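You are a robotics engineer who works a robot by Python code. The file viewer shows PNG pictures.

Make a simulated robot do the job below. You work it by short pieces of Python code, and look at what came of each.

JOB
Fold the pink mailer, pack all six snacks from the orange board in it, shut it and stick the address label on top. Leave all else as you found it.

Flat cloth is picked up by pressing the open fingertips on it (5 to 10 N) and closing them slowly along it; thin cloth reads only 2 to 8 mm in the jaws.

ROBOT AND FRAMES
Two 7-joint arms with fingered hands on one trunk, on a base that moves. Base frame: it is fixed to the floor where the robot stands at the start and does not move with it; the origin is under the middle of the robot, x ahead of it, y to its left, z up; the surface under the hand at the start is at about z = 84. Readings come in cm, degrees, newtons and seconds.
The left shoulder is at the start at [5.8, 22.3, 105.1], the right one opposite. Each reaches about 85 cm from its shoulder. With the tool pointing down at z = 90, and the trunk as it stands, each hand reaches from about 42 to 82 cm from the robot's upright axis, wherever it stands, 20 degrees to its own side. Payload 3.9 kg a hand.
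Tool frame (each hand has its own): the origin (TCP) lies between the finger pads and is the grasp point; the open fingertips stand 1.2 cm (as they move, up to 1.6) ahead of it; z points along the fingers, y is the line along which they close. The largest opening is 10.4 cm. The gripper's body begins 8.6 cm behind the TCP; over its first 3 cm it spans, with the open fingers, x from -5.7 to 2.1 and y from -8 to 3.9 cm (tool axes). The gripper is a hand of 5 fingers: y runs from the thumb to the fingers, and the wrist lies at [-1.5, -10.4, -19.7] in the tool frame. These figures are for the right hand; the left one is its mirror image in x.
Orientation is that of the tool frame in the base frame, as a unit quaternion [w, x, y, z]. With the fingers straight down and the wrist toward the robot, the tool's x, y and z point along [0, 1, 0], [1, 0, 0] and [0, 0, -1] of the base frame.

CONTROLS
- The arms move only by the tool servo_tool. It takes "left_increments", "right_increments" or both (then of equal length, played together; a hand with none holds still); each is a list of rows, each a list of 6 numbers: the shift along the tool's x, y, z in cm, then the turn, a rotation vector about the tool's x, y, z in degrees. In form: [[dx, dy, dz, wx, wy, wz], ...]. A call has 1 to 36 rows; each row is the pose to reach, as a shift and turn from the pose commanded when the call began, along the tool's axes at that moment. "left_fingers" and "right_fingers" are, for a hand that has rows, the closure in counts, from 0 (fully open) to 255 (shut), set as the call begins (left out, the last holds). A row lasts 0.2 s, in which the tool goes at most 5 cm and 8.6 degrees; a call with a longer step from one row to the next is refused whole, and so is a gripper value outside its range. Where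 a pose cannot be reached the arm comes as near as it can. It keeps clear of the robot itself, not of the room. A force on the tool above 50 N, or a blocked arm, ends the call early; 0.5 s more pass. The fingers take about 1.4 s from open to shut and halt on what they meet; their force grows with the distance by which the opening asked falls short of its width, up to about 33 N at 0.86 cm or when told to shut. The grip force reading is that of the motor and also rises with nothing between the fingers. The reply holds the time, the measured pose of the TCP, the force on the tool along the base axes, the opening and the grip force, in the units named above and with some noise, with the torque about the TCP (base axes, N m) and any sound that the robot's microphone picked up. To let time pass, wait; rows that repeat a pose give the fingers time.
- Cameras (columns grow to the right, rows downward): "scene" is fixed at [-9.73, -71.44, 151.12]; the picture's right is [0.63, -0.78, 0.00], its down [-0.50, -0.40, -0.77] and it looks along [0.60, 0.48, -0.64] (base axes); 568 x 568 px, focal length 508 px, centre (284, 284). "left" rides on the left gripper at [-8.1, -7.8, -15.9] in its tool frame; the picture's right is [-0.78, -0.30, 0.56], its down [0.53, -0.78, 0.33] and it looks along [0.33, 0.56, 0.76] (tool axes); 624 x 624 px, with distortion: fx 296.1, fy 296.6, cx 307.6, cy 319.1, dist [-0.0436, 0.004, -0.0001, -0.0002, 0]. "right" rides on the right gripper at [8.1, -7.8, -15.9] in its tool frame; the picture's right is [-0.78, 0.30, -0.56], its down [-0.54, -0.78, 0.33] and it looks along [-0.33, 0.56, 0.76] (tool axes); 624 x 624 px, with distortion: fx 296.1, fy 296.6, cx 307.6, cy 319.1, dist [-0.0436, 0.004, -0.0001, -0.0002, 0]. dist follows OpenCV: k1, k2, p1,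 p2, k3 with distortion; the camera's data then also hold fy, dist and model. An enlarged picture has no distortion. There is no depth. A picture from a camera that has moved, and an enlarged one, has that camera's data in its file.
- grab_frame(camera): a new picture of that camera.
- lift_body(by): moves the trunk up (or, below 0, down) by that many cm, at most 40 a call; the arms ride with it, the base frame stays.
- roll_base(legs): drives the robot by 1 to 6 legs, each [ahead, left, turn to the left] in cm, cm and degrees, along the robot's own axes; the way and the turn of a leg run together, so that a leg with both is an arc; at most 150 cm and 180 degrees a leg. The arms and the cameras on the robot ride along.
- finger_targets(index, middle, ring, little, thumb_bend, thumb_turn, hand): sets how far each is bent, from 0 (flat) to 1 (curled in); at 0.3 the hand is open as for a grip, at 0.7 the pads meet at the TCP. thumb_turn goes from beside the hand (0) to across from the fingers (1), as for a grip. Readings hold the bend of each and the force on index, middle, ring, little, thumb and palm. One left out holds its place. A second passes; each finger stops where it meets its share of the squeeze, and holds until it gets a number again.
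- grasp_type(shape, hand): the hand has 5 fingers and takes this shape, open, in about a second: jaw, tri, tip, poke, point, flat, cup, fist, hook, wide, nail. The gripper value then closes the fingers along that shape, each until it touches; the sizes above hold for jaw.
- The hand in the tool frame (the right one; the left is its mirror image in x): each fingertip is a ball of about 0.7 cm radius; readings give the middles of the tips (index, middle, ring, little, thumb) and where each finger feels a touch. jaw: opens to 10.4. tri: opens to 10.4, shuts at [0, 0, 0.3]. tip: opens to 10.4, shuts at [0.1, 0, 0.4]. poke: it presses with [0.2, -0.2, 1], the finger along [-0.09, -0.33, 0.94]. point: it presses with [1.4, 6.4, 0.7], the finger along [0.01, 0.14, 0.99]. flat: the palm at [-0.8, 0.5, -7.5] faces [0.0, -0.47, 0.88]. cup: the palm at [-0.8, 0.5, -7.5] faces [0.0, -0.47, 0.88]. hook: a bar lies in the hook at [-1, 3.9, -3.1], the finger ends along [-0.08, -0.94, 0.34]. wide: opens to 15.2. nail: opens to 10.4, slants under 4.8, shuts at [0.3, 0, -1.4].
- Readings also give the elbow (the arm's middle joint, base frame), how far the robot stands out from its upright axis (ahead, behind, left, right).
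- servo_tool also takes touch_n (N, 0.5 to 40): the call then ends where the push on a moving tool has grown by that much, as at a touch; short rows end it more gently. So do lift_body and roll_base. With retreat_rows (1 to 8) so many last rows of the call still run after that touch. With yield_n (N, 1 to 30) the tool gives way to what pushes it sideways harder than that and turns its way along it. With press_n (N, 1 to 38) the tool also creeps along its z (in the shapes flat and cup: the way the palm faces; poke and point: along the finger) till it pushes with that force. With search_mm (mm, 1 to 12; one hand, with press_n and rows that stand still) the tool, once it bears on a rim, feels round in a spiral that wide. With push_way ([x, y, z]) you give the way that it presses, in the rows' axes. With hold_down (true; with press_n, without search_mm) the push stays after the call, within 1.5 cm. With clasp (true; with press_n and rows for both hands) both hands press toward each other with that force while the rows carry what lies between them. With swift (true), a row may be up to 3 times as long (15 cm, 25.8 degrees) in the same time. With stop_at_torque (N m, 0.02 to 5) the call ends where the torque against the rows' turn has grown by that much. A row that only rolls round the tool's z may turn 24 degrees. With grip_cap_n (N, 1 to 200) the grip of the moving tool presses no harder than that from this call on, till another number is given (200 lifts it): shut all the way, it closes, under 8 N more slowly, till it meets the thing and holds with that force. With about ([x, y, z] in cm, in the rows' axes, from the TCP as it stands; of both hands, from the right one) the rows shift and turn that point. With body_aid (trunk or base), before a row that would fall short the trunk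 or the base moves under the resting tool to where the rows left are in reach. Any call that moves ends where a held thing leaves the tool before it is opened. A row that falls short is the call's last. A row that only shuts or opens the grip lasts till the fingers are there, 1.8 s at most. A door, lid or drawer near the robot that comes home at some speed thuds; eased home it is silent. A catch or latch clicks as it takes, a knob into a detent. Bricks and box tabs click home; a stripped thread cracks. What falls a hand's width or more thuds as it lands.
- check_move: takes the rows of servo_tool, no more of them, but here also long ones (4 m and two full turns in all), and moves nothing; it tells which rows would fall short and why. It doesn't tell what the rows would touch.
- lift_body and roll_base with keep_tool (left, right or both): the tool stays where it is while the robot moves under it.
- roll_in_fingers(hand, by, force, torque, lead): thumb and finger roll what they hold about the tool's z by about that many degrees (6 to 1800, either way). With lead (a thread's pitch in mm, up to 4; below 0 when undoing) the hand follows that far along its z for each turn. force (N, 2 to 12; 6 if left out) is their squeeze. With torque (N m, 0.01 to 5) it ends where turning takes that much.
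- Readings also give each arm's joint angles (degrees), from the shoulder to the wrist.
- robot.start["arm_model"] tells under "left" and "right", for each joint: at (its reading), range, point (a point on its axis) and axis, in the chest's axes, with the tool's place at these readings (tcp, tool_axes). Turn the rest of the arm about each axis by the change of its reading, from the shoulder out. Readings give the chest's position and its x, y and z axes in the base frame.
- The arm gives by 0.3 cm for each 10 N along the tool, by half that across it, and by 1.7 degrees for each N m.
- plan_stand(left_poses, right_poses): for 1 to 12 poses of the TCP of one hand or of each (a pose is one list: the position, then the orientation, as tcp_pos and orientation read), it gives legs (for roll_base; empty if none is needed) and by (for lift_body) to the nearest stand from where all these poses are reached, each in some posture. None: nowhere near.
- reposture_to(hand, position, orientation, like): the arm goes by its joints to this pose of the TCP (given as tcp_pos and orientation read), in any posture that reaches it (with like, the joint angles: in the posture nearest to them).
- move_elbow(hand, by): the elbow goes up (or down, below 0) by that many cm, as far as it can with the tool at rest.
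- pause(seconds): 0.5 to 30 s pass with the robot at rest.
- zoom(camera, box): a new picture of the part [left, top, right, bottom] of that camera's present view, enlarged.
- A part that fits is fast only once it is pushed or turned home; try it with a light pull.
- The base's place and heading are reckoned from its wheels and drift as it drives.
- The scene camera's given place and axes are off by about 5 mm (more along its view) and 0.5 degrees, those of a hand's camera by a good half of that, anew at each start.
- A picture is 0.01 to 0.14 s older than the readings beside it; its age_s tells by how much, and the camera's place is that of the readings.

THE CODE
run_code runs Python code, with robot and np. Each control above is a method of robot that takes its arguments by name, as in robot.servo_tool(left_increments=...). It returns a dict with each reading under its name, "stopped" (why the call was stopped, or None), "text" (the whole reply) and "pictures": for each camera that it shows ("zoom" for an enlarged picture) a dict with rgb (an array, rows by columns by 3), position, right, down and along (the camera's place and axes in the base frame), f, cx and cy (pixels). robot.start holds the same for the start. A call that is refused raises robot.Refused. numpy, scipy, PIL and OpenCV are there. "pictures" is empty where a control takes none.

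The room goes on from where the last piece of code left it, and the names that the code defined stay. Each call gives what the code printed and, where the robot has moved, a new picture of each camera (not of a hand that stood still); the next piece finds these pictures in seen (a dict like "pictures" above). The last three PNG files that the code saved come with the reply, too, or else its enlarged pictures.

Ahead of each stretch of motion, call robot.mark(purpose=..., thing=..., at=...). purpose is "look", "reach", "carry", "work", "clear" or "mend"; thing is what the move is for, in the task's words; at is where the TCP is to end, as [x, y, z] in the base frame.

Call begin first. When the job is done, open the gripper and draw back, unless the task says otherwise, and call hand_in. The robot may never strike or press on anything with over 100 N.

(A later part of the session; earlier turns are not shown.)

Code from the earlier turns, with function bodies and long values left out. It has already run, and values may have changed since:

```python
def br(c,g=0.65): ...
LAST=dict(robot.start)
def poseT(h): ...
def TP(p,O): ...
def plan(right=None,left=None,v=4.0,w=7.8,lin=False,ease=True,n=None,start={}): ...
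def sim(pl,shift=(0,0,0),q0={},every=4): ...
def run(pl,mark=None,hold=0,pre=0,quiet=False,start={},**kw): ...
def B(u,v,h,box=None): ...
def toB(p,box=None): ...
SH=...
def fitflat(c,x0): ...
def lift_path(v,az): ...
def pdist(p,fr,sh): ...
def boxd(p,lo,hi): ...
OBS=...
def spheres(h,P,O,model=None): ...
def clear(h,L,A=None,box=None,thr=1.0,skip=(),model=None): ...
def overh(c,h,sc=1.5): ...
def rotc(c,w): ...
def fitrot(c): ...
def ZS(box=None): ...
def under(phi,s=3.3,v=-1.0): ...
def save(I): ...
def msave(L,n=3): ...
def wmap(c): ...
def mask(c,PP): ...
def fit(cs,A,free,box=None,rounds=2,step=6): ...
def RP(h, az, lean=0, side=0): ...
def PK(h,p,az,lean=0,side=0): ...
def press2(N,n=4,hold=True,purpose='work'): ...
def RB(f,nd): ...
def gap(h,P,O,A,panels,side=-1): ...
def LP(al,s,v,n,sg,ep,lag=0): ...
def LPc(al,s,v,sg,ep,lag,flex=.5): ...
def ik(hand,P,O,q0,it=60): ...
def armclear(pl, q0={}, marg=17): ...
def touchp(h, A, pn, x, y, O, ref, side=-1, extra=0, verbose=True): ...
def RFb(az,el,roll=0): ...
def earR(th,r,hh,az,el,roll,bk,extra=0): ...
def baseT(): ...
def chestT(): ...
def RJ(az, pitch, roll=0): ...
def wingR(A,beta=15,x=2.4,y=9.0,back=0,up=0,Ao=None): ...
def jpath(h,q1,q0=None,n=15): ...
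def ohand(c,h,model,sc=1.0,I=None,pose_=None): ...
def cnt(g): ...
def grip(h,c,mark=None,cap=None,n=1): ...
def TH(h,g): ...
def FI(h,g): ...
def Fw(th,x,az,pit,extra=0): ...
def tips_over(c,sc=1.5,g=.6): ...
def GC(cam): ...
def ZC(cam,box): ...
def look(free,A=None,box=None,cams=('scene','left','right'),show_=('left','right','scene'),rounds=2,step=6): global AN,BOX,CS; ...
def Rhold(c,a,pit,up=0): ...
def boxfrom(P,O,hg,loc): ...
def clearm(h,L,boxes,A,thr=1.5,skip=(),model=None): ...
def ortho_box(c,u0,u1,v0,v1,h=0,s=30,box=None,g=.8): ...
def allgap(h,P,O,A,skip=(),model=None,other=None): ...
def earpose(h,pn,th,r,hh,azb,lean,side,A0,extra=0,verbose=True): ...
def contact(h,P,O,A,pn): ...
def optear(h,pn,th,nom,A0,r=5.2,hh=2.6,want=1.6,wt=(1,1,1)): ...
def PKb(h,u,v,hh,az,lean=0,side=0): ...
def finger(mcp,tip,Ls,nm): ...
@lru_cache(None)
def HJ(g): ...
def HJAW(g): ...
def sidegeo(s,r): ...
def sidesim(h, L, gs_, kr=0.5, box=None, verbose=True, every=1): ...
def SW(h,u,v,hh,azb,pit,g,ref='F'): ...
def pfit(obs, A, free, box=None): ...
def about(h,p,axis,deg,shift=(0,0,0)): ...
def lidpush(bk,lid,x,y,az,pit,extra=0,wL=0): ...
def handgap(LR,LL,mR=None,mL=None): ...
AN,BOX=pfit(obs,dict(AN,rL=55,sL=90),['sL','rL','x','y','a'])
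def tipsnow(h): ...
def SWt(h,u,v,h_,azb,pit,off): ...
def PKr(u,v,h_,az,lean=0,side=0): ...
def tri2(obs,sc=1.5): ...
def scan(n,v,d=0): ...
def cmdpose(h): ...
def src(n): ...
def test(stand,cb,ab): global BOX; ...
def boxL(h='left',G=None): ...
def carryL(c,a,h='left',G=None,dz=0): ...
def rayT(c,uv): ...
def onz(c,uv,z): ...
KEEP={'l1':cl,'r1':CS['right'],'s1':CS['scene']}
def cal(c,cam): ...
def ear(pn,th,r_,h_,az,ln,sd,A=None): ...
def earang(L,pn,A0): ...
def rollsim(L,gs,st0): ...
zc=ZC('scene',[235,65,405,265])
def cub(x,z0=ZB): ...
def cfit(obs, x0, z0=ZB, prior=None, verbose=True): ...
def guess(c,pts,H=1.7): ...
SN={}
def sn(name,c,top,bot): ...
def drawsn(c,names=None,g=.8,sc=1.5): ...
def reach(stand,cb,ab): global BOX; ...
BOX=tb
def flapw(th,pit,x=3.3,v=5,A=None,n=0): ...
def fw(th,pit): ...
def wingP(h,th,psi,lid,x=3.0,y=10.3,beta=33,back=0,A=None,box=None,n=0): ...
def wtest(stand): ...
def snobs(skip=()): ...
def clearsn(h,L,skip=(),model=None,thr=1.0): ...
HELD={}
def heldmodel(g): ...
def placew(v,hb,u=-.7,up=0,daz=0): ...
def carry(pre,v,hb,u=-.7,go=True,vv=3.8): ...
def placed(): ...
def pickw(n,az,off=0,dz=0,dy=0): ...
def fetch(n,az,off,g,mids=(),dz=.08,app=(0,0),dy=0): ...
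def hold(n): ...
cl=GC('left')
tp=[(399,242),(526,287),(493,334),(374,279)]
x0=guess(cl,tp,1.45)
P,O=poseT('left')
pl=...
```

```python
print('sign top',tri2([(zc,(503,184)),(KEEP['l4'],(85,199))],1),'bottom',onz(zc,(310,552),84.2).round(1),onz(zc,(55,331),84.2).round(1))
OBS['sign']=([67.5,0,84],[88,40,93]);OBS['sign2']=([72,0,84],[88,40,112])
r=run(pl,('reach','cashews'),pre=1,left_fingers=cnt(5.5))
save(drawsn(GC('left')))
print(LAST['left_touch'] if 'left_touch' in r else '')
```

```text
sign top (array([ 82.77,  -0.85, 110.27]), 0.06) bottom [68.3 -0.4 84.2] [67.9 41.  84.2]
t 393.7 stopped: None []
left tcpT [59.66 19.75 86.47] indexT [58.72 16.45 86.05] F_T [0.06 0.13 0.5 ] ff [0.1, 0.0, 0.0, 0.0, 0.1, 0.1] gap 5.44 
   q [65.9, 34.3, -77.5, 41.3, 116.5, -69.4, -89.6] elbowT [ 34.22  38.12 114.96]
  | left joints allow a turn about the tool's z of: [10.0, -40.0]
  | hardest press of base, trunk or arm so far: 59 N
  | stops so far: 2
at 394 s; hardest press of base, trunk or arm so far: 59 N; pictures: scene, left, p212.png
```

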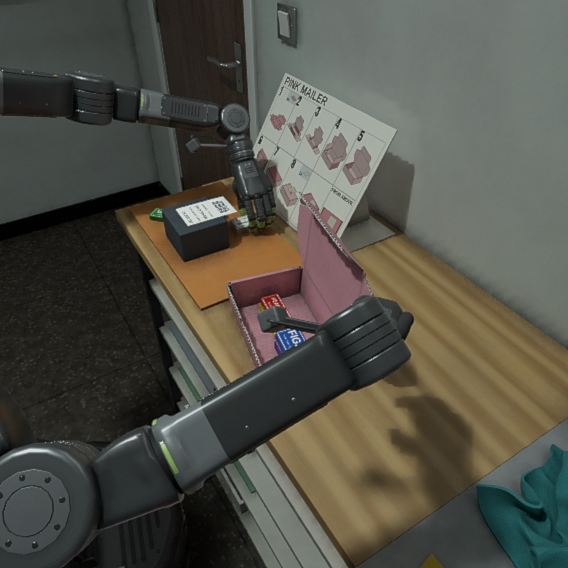

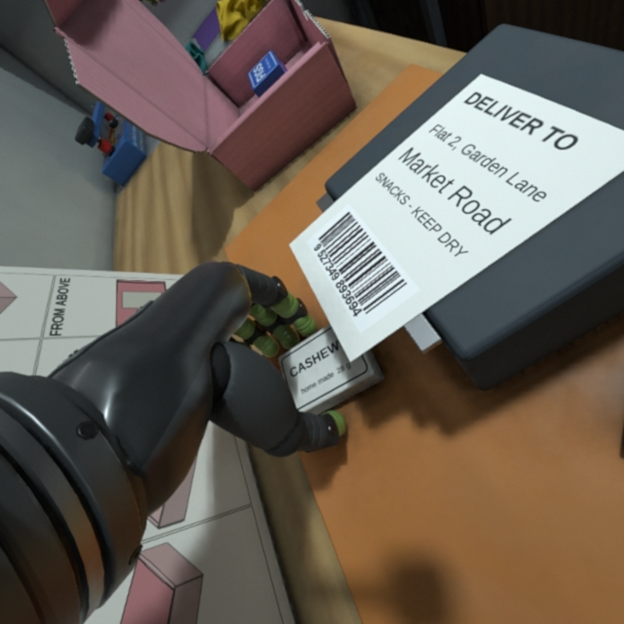

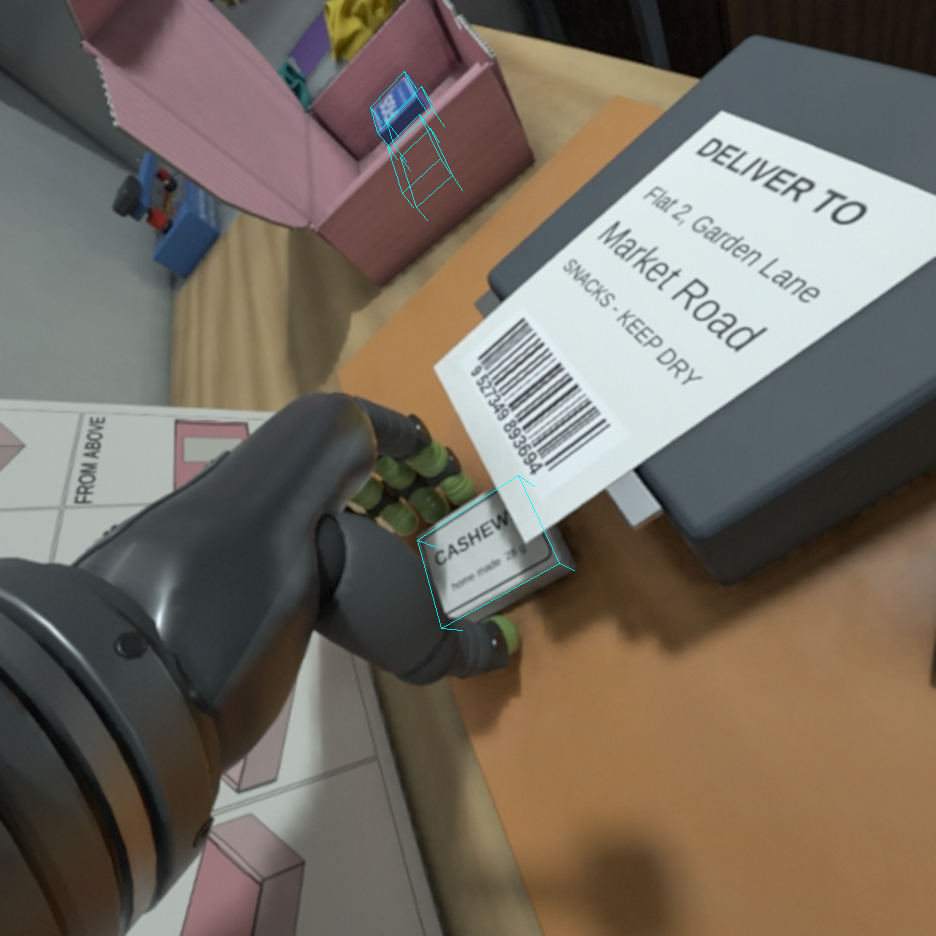

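```python
KEEP['l7']=GC('left');KEEP['l7z']=ZC('left',[270,180,480,390])
r=grip('left',255,('reach','cashews'),cap=10)
hold('cashews');P,O=poseT('left')
pl,ok=carry([TP(P+np.array([.5,-.5,2.3]),O),TP(np.array([60,14.5,92.5]),RJ(-90,90)),TP(np.array([54.5,6.5,96]),RJ(-58,90)),TP(B(-2.2,13.5,11.8),RJ(-34,90))],-4.5,3.42,u=-.7,vv=4.0)
```

```text
t 394.9 stopped: None []
left tcpT [59.66 19.77 86.48] indexT [58.78 17.09 86.12] F_T [-0.22  0.03  0.5 ] ff [4.8, 2.3, 0.6, 0.0, 7.8, 0.0] gap 3.96 
   q [66.0, 34.3, -77.6, 41.4, 116.5, -69.4, -89.6] elbowT [ 34.22  38.12 114.96]
  | left_mean force: [0.0, 0.05, 0.05]
  | left_touch: [[-0.57, 2.22, 0.43], [1.16, 2.16, 0.38], [2.21, 2.18, 0.13], -, [0.01, -2.27, 0.18]]
  | right_mean force: [-0.07, -0.24, -0.15]
  | left joints allow a turn about the tool's z of: [10.0, -40.0]
  | hardest press of base, trunk or arm so far: 59 N
  | stops so far: 2
grip 10.3 [[-0.57, 2.77, 0.34], [1.06, 2.68, 0.46], [2.78, 2.22, 0.05], [4.31, 2.38, -1.23], [-0.06, -2.92, 0.33]] [0.01, 0.04, -0.01]
held cashews [-0.57 -0.04  0.99] dz 1.78
17 rows: every row is in reach
left clear<1: {}
left snacks<0.6 {}
hand-hand gap (7.9, 'cam', 'cam', 15)
at 395 s; hardest press of base, trunk or arm so far: 59 N; pictures: scene, left, 841_zoom.png
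```

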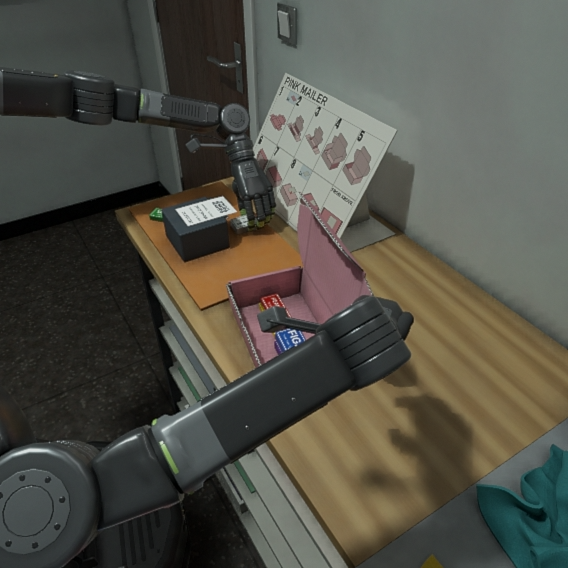

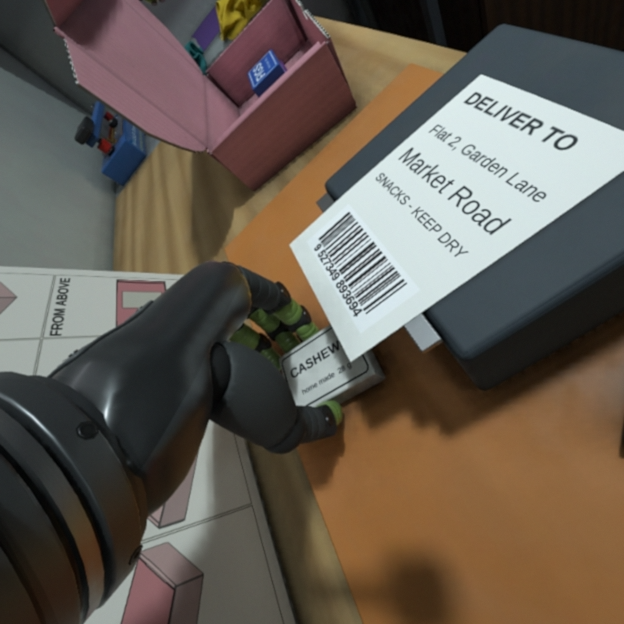

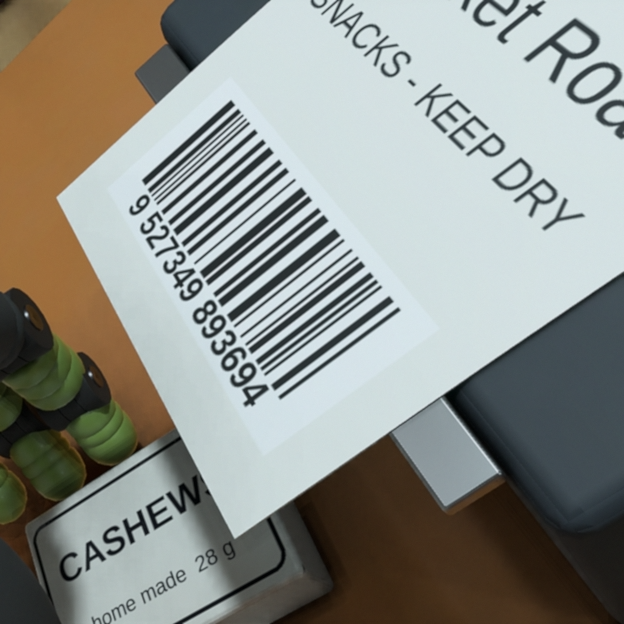

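```python
r=run(pl,('carry','cashews'));print(toB(poseT('left')[0]).round(2));placed()
OBS['disp']=([40.9,13.9,84],[52.3,26.3,92.2])
pl,ok=fetch('green',SN['green'][2]+90,-.3,5.2,[TP(B(-3,11,12),RJ(-6,90)),TP(np.array([46,17,97.3]),RJ(14,90)),TP(np.array([45,30,96.3]),RJ(35,90))],dz=.22,app=(0,.3))
sim(pl)
```

```text
t 398.8 stopped: None []
left tcpT [ 46.56 -19.    89.37] indexT [ 48.95 -20.17  88.93] F_T [0.05 1.39 1.6 ] ff [5.9, 3.7, 1.6, 0.0, 9.8, 0.0] gap 3.82 
   q [68.7, -7.1, -92.3, 64.8, 33.3, -73.7, 82.7] elbowT [ 32.85  14.36 114.11]
  | left_touch: [[-0.55, 2.1, 0.34], [1.1, 2.1, 0.38], [2.14, 2.18, 0.03], -, [0.07, -2.31, 0.31]]
  | left joints allow a turn about the tool's z of: [100.0, -30.0]
  | hardest press of base, trunk or arm so far: 59 N
  | stops so far: 2
[-0.73 -3.82  5.22]
placed cashews [-0.77 -4.39  4.23]
20 rows: every row is in reach
left clear<1: {'itip/board': (0.5, 19), 'mtip/board': (0.5, 19), 'ttip/board': (0.6, 19), 'rtip/board': (0.9, 19)}
left snacks<0.6 {}
left arm gap (9.0, 'disp', 19, np.float64(1.0)) elbow z [114, 115, 116, 116, 116, 116, 116, 116, 117, 117, 117, 118, 118, 119, 119, 120, 119, 118, 117, 117] q [ 55.  65. -88. 116.  28. -85. 117.] err 0.0
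left 0 [ 70.  -7. -91.  67.  35. -76.  82.] err 0.0 elbow [ 34.  15. 115.] wrist [ 37. -15. 111.]
left 4 [ 74.  14. -88.  94.  37. -86.  87.] err 0.0 elbow [ 37.  26. 117.] wrist [ 37.  -4. 116.]
left 8 [ 72.  35. -87. 114.  37. -92.  94.] err 0.0 elbow [ 35.  38. 118.] wrist [ 36.   8. 117.]
left 12 [ 70.  56. -85. 125.  37. -94. 101.] err 0.0 elbow [ 30.  48. 119.] wrist [ 35.  18. 117.]
left 16 [ 63.  69. -86. 123.  35. -91. 112.] err 0.0 elbow [ 24.  54. 120.] wrist [ 36.  27. 113.]
left 19 [ 57.  65. -90. 116.  28. -84. 118.] err 0.0 elbow [ 25.  52. 118.] wrist [ 36.  27. 106.]
at 399 s; hardest press of base, trunk or arm so far: 59 N; pictures: scene, left
```

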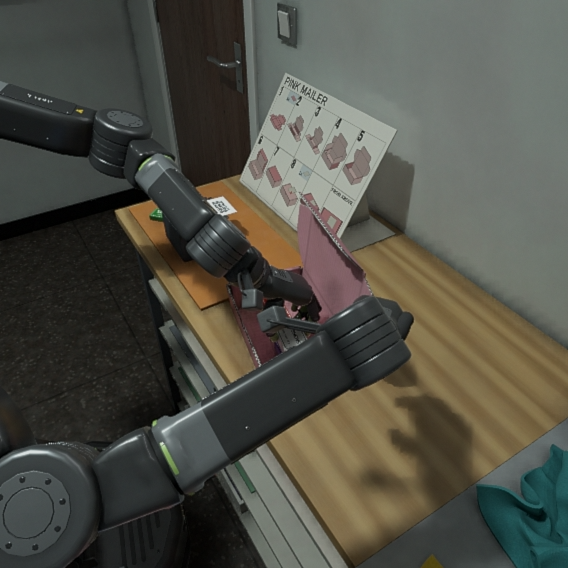

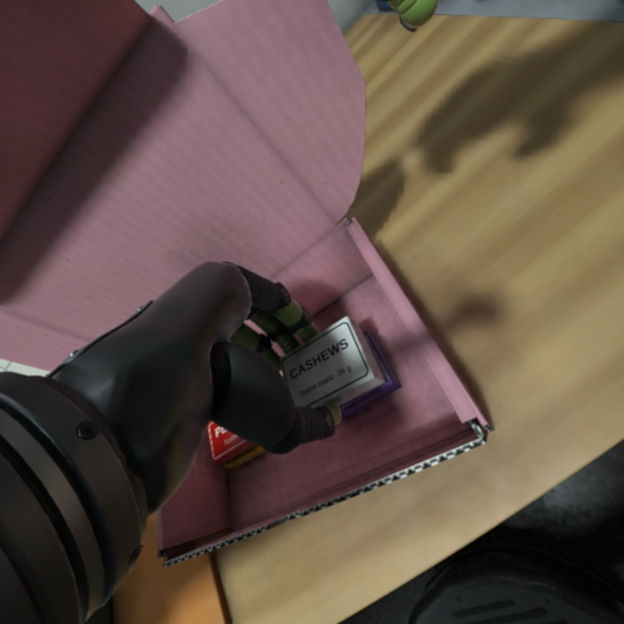

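```python
print(len(pl['left']), [p.round(1) for p,o in pl['left']][:3], pl['left'][-1][0])
r=run(pl,('reach','seed bar'),pre=1,left_fingers=cnt(5.2))
```

```text
20 [array([ 46.6, -19. ,  91.4]), array([ 46.6, -17.1,  94. ]), array([ 46.8, -13.8,  95. ])] [45.37 32.6  86.27]
t 404.3 stopped: None []
left tcpT [45.46 32.81 86.14] indexT [48.34 34.46 85.72] F_T [-0.7  0.5  0.8] ff [0.1, 0.1, 0.0, 0.1, 0.0, 0.0] gap 5.04 
   q [56.4, 65.2, -89.7, 115.6, 28.1, -84.1, 117.1] elbowT [ 24.18  52.71 117.66]
  | left joints allow a turn about the tool's z of: [70.0, -80.0]
  | hardest press of base, trunk or arm so far: 59 N
  | stops so far: 2
at 404 s; hardest press of base, trunk or arm so far: 59 N; pictures: scene, left
```

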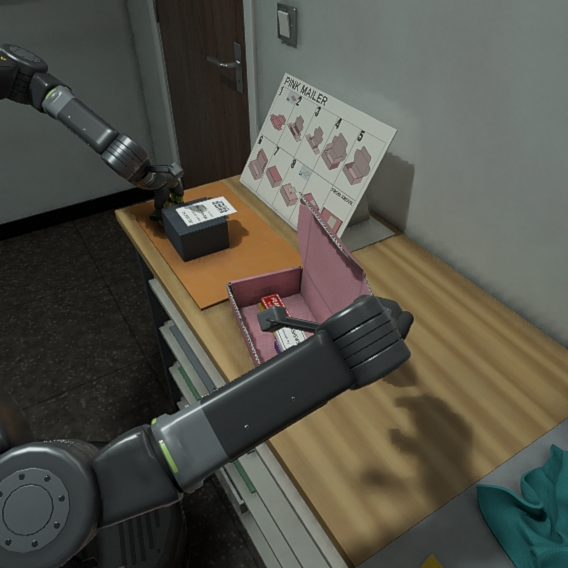

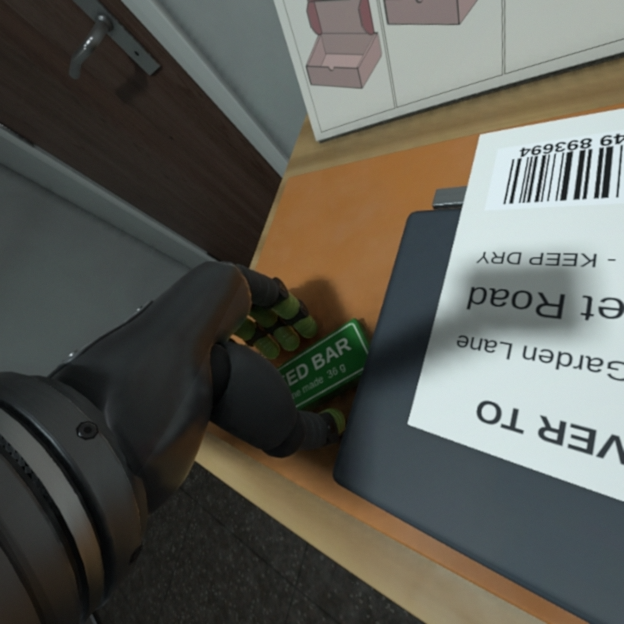

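```python
r=grip('left',255,('reach','seed bar'),cap=10); hold('green'); print(HELD)
save(br(GC('right')['rgb']) if 'br' in globals() else GC('right')['rgb'])
```

```text
t 405.7 stopped: None []
left tcpT [45.44 32.8  86.17] indexT [47.54 33.75 85.71] F_T [0.6 0.1 0.4] ff [3.5, 3.0, 1.1, 0.0, 8.0, 0.1] gap 3.2 
   q [56.4, 65.2, -89.6, 115.7, 28.1, -84.2, 117.0] elbowT [ 24.18  52.71 117.66]
  | left_mean force: [0.11, 0.16, 0.33]
  | left_touch: [[-0.6, 1.69, 0.35], [1.03, 1.65, 0.42], [2.76, 1.46, -0.04], -, [0.02, -2.06, 0.33]]
  | right_mean force: [0.21, -0.1, -0.13]
  | left joints allow a turn about the tool's z of: [70.0, -80.0]
  | hardest press of base, trunk or arm so far: 59 N
  | stops so far: 2
grip 10.1 [[-0.64, 2.22, 0.45], [1.03, 2.02, 0.45], [2.81, 2.05, -0.06], [4.19, 1.75, -1.23], [-0.13, -2.46, 0.34]] [0.0, 0.02, 0.0]
held green [ 0.19 -0.2   0.75] dz 1.47
{'n': 'green', 'o': array([ 0.19, -0.2 ,  0.75]), 'dz': np.float64(1.319999999999999), 'L': np.float64(8.753326059252066), 'W': np.float64(3.2479121917984646), 'H': np.float64(1.4500041099695358)}
Traceback (most recent call last):
  File "code228", line 2, in <module>
    save(br(GC('right')['rgb']) if 'br' in globals() else GC('right')['rgb'])
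         ~~^^^^^^^^^^^^^^^^^^^^
  File "code6", line 12, in br
    return Image.fromarray((255*(c['rgb']/255.)**g).astype(np.uint8))
                                 ~^^^^^^^
IndexError: only integers, slices (`:`), ellipsis (`...`), numpy.newaxis (`None`) and integer or boolean arrays are valid indices
at 406 s; hardest press of base, trunk or arm so far: 59 N; pictures: scene, left
```

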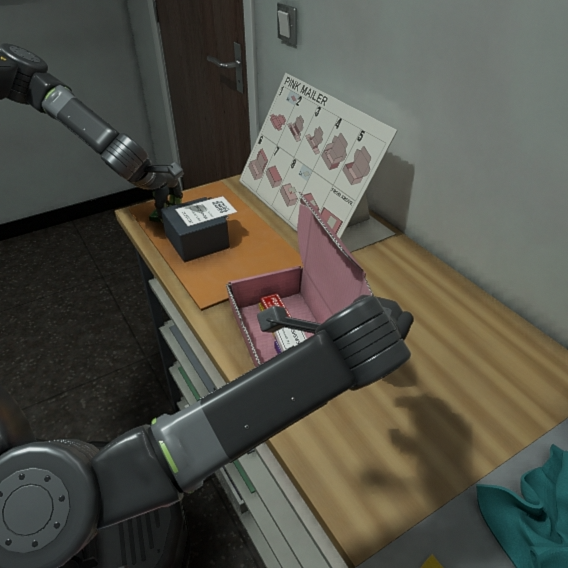

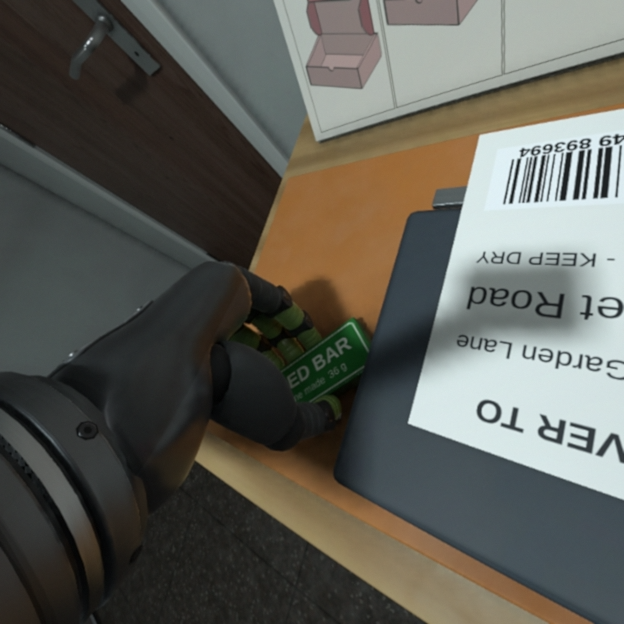

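```python
c=GC('right'); save(br(c))
P,O=poseT('left')
pl,ok=carry([TP(P+np.array([0,0,3.0]),O),TP([44.6,33.0,93.5],RJ(38,90)),TP([44.8,29,96.8],RJ(32,90)),TP([46,17,97.3],RJ(14,90)),TP(B(-3,12,12),RJ(BOX['a']+6,90))],v=4.2,hb=2.85,u=-.6)
print(ok,[p.round(1).tolist() for p,o in pl['left']]); armclear(pl)
print(toB(pl['left'][-1][0]))
```

```text
17 rows: every row is in reach
left clear<1: {}
left snacks<0.6 {}
hand-hand gap (15.0, 'cam', 'cam', 14)
True [[45.4, 32.8, 88.4], [44.8, 32.9, 92.1], [44.7, 31.8, 95.4], [44.8, 28.4, 96.9], [45.2, 24.7, 97.1], [45.6, 21.0, 97.3], [46.0, 17.3, 97.3], [46.3, 13.6, 97.3], [46.6, 9.8, 97.1], [46.9, 6.1, 97.0], [47.3, 2.4, 96.7], [47.6, -1.3, 96.3], [47.9, -5.0, 95.8], [48.3, -8.6, 94.8], [48.5, -11.2, 92.3], [48.6, -11.4, 89.7], [48.6, -11.4, 88.4]]
left arm gap (11.1, 'disp', 0, np.float64(1.0)) elbow z [118, 119, 120, 120, 119, 119, 118, 118, 117, 117, 117, 116, 116, 116, 115, 114, 113] q [ 67.   6. -92.  77.  32. -74.  83.] err 0.0
[-0.4   4.01  4.25]
at 406 s; hardest press of base, trunk or arm so far: 59 N; pictures: scene, p213.png
```

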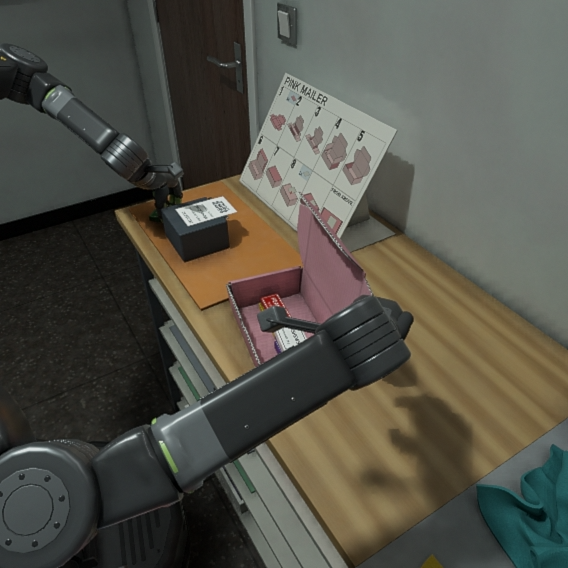

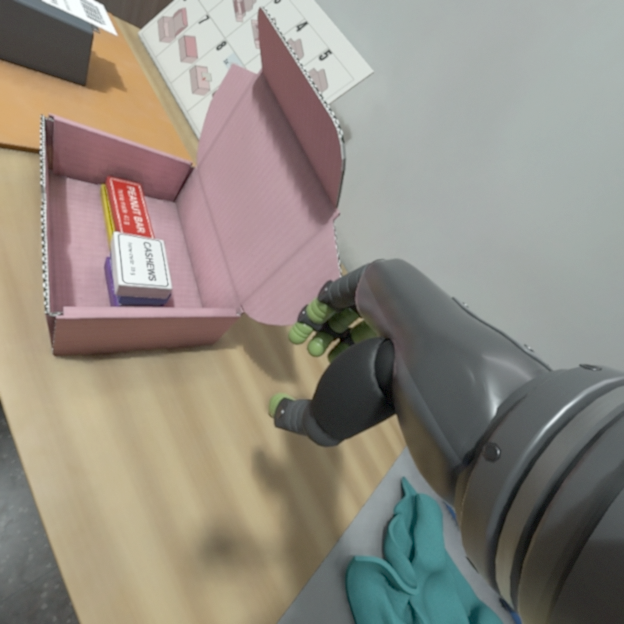

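```python
r=run(pl,('carry','seed bar'))
c=GC('right'); save(br(c))
```

```text
t 409.6 stopped: None []
left tcpT [ 48.58 -11.77  88.33] indexT [ 50.58 -12.82  87.98] F_T [-0.07  0.19  3.5 ] ff [3.9, 4.4, 1.2, 0.0, 10.0, 0.1] gap 3.02 
   q [67.7, 5.8, -92.2, 77.5, 31.5, -73.7, 83.1] elbowT [ 34.92  21.79 113.61]
  | left_touch: [[-0.65, 1.63, 0.46], [1.11, 1.66, 0.45], [2.73, 1.5, 0.04], -, [0.09, -1.98, 0.24]]
  | left joints allow a turn about the tool's z of: [110.0, -60.0]
  | hardest press of base, trunk or arm so far: 59 N
  | stops so far: 2
at 410 s; hardest press of base, trunk or arm so far: 59 N; pictures: scene, left, p214.png
```

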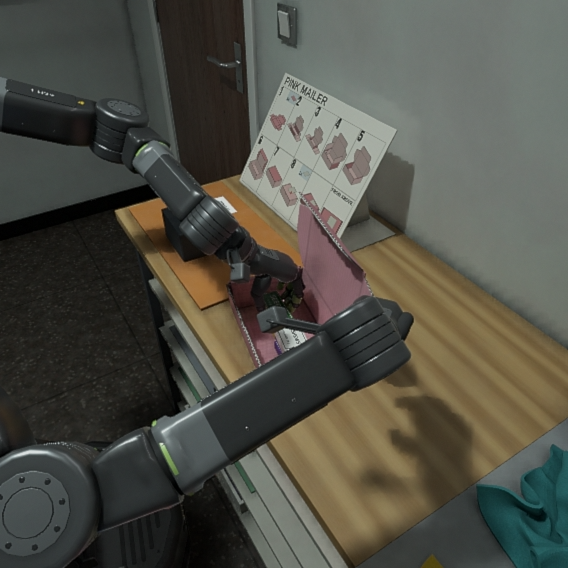

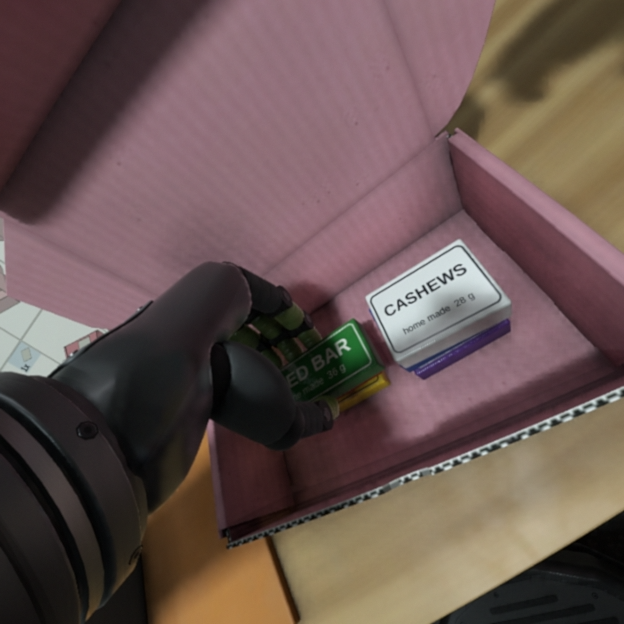

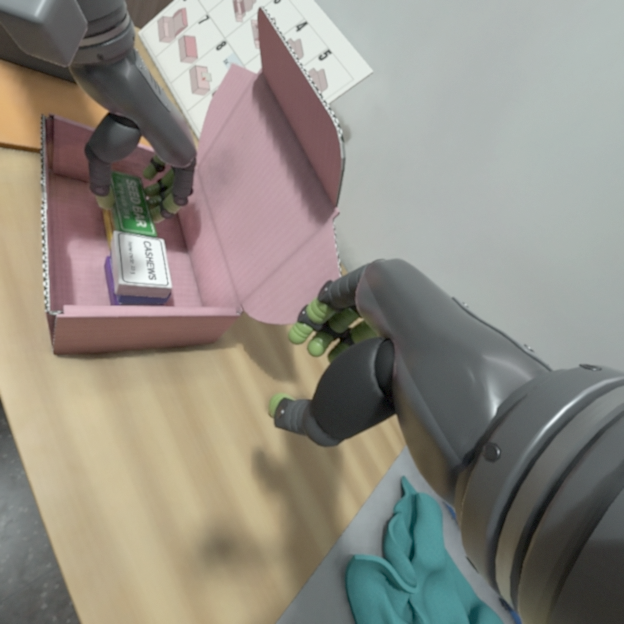

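```python
placed()
print(list(KEEP.keys()))
print(SH['lid'],SH['wL'],SH['wR'],SH['flap'])
look(['lid','flap','wR','wL','Bk'],show_=('right','scene'))
print(AN,BOX)
save(br(ZC('scene',[235,65,405,235])))
```

```text
placed green [-0.5   3.87  3.43]
['l1', 'r1', 's1', 'r2', 'l2', 'za', 'zb', 'l3', 'r3', 'l4', 'l5', 'l6', 'l7', 'l7z']
[(0, -10.1), (13.7, -10.1), (13.7, 10.1), (0, 10.1)] [(0, -0.2), (1, -0.45), (2.2, -1.3), (3.6, -3), (5.5, -6.2), (5.5, -11.3), (0, -13.15)] [(0, 0.2), (1, 0.45), (2.2, 1.3), (3.6, 3), (5.5, 6.2), (5.5, 11.3), (0, 13.15)] [(0, -9.55), (3.8, -9.55), (5.25, -8.95), (5.85, -7.4), (5.85, 7.4), (5.25, 8.95), (3.8, 9.55), (0, 9.55)]
{'lid': np.float64(-6.1), 'flap': np.float64(47.7), 'wR': np.float64(9.9), 'wL': np.float64(1.2), 'Bk': np.float64(88.2)} [ 48.09 -15.42  84.15] -12.4
{'F': 83, 'Bk': np.float64(88.15934693936883), 'lid': np.float64(-6.095012076446191), 'flap': np.float64(47.66803101149722), 'wL': np.float64(1.2410291446443233), 'wR': np.float64(9.904218744078953), 'eFL': 90, 'eFR': 90, 'eBL': 90, 'eBR': 90, 'sL': 90, 'sR': 90, 'rL': 180, 'rR': 180, 'tilt': 0} {'c': array([ 48.09, -15.42,  84.15]), 'a': np.float64(-12.35480833461728)}
at 410 s; hardest press of base, trunk or arm so far: 59 N; pictures: p215.png, p216.png, p217.png
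```

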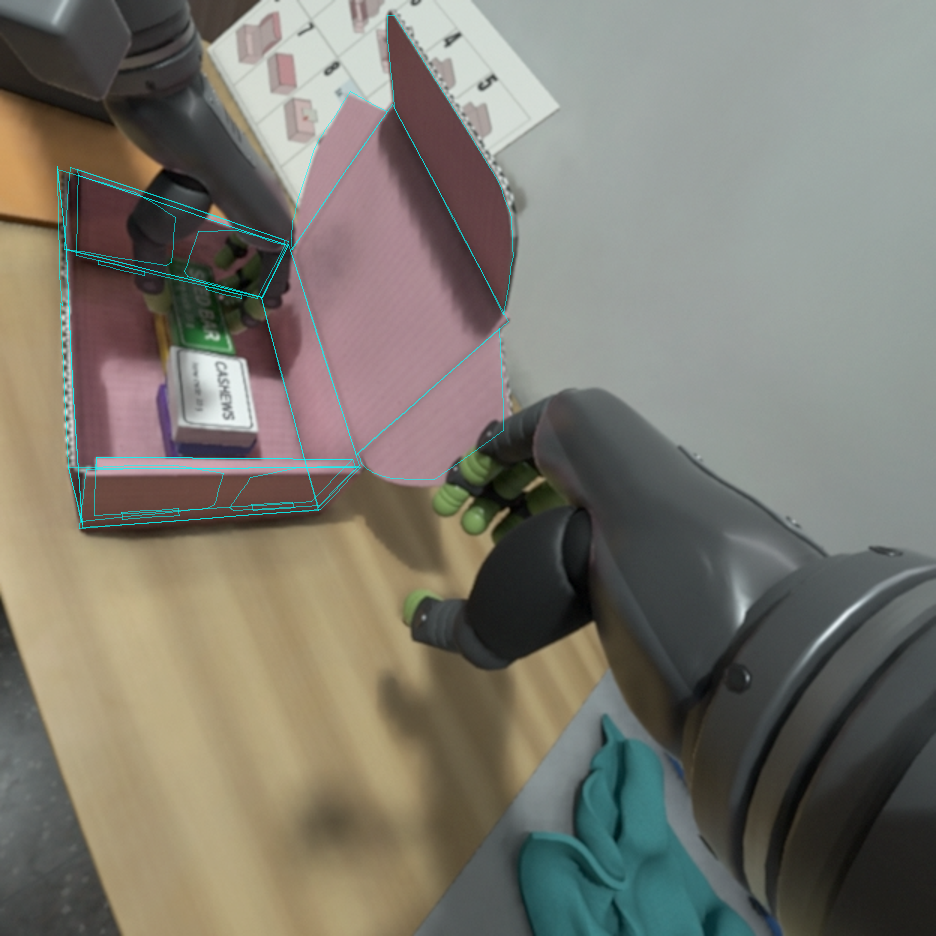

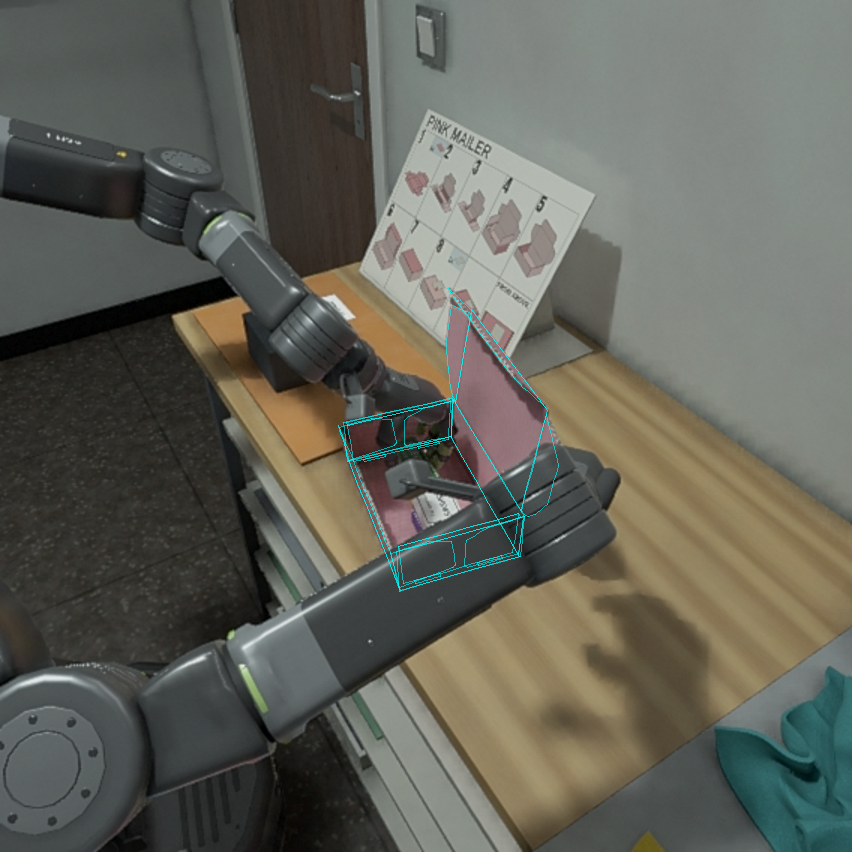

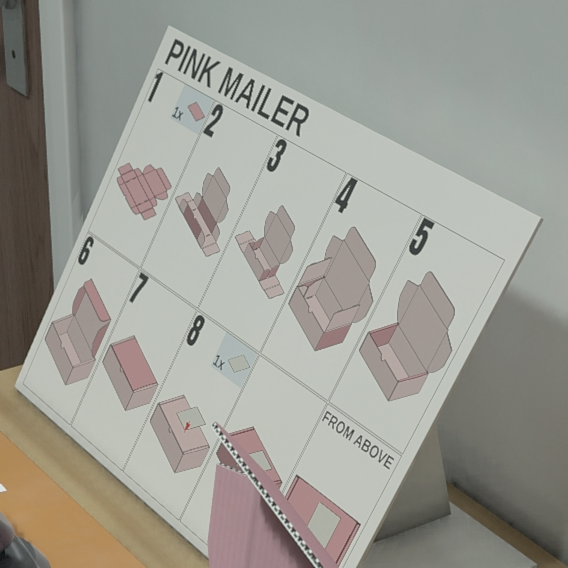

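```python
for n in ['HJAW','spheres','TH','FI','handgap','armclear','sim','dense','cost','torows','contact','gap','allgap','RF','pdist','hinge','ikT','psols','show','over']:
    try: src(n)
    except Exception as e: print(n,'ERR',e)
print(HJAW(4.0)); print(OBS)
```

```text
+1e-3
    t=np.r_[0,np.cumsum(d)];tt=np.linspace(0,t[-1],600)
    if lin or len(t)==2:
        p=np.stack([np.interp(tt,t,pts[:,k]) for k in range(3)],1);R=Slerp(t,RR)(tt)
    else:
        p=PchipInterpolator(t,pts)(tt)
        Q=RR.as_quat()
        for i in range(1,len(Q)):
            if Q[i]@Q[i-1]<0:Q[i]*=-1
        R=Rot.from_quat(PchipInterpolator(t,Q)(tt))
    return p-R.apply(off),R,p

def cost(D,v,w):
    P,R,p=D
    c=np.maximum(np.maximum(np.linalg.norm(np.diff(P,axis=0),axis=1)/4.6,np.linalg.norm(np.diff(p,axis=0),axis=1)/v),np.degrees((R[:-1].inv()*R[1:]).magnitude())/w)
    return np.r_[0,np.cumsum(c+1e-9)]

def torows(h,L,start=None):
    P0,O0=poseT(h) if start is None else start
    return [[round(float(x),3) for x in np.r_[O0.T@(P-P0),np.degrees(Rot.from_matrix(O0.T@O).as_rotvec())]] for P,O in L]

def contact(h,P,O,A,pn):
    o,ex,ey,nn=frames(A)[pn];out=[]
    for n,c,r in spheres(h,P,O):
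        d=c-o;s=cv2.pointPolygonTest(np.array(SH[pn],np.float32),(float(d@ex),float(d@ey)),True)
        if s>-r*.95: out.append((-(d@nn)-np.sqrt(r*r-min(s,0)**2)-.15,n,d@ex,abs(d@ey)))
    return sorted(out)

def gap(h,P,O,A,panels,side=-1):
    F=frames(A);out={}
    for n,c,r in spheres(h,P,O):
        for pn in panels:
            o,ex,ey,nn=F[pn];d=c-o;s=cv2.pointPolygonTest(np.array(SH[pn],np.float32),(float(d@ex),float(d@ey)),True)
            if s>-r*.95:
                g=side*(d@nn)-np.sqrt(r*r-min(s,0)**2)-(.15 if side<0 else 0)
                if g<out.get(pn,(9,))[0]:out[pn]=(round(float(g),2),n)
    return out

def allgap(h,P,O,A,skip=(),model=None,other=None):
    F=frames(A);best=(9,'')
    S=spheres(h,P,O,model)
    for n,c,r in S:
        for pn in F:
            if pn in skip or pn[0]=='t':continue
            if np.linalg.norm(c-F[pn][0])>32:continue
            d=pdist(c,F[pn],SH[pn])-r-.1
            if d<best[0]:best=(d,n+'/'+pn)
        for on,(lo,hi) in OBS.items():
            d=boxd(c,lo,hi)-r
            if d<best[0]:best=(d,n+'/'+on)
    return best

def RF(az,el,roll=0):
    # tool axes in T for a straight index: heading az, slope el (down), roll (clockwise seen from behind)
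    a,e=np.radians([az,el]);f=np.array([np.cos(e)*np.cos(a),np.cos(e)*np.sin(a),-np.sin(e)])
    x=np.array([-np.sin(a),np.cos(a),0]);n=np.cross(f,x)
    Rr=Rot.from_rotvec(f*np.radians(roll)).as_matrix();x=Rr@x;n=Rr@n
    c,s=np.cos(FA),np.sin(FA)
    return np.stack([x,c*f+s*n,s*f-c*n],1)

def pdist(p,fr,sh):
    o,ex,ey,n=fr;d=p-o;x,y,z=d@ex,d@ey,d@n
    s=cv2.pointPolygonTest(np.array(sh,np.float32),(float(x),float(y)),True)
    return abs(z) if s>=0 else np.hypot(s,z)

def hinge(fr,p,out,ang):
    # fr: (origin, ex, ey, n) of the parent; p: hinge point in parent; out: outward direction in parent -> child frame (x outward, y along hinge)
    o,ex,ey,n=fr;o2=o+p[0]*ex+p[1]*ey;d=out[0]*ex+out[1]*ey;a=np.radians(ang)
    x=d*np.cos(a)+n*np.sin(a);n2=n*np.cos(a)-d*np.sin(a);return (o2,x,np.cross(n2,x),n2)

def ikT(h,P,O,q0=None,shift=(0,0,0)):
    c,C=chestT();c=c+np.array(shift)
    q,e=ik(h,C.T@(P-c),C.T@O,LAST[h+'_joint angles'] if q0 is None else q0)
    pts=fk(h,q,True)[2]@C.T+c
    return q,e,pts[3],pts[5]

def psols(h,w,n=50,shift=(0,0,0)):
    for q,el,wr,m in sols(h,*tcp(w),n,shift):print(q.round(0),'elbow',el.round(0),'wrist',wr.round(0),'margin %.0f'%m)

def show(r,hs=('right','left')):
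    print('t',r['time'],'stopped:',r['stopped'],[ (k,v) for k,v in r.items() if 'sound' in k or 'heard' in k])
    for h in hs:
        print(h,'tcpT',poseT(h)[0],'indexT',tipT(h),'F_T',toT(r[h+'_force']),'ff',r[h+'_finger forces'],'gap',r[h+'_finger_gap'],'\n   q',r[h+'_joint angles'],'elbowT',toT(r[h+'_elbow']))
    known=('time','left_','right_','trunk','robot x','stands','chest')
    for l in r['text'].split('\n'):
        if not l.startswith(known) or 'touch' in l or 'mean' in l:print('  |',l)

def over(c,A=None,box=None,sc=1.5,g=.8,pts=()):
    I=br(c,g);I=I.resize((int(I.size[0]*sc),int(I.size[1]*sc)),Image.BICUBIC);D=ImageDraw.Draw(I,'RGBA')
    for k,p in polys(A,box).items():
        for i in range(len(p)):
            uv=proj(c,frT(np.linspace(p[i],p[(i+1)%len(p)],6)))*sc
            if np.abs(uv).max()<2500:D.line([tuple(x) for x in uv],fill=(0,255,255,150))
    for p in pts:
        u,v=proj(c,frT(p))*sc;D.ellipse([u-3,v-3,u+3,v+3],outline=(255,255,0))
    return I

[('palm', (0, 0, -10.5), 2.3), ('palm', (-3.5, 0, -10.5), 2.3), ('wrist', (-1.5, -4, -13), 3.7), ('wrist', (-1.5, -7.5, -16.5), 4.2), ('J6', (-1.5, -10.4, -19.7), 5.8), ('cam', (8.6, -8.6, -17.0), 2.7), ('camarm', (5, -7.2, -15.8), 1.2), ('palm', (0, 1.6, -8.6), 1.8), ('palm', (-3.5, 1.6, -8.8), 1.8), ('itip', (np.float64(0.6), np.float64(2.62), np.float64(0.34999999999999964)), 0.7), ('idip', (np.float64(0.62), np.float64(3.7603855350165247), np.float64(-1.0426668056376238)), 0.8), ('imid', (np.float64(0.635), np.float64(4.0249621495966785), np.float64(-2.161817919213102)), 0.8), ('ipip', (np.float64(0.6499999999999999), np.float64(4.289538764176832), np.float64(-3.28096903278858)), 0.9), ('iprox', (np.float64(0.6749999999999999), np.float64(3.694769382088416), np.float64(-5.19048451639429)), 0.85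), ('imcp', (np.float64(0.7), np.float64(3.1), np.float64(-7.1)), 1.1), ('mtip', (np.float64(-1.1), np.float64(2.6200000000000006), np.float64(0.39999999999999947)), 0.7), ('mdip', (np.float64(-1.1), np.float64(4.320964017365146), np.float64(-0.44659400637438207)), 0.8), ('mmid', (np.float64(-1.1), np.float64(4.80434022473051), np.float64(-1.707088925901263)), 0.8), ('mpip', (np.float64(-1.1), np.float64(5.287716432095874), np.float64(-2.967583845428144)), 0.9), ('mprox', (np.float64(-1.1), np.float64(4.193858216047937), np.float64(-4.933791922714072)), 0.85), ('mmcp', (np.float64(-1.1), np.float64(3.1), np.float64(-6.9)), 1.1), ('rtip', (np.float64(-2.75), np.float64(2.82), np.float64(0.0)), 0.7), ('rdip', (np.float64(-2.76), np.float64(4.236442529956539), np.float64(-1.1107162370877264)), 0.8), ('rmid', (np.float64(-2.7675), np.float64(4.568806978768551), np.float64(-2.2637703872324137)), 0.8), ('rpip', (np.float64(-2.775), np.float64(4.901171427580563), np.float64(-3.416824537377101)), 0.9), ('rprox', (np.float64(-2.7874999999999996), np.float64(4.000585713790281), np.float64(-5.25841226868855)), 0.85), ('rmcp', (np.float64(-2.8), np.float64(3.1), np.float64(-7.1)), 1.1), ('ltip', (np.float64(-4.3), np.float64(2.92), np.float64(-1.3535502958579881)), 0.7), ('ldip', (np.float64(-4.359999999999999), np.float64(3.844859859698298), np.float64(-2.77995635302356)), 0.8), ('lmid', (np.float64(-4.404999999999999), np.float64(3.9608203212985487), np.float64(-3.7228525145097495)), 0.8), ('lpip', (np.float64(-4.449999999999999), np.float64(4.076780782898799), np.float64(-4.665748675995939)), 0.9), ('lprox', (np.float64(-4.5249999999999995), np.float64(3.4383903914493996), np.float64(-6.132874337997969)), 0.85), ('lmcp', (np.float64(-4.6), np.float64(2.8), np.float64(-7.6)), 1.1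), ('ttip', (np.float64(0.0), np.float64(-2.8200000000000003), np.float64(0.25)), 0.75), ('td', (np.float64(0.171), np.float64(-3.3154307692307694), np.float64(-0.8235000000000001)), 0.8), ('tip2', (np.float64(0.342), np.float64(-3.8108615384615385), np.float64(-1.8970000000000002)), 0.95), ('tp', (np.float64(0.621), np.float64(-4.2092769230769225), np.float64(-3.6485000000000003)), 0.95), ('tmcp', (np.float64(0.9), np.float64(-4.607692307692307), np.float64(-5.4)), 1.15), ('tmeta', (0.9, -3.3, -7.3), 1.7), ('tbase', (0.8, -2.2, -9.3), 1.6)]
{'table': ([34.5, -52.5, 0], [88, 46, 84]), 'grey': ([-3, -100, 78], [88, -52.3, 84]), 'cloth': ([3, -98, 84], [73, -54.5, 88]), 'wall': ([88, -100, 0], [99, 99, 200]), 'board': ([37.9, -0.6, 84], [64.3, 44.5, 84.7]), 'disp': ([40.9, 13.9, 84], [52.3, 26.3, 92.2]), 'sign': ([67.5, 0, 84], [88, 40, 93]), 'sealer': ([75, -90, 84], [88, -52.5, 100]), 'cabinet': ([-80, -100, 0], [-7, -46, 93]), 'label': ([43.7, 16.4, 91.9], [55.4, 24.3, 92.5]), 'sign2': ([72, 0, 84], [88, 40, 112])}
at 410 s; hardest press of base, trunk or arm so far: 59 N; pictures: none, as the robot has not moved
```

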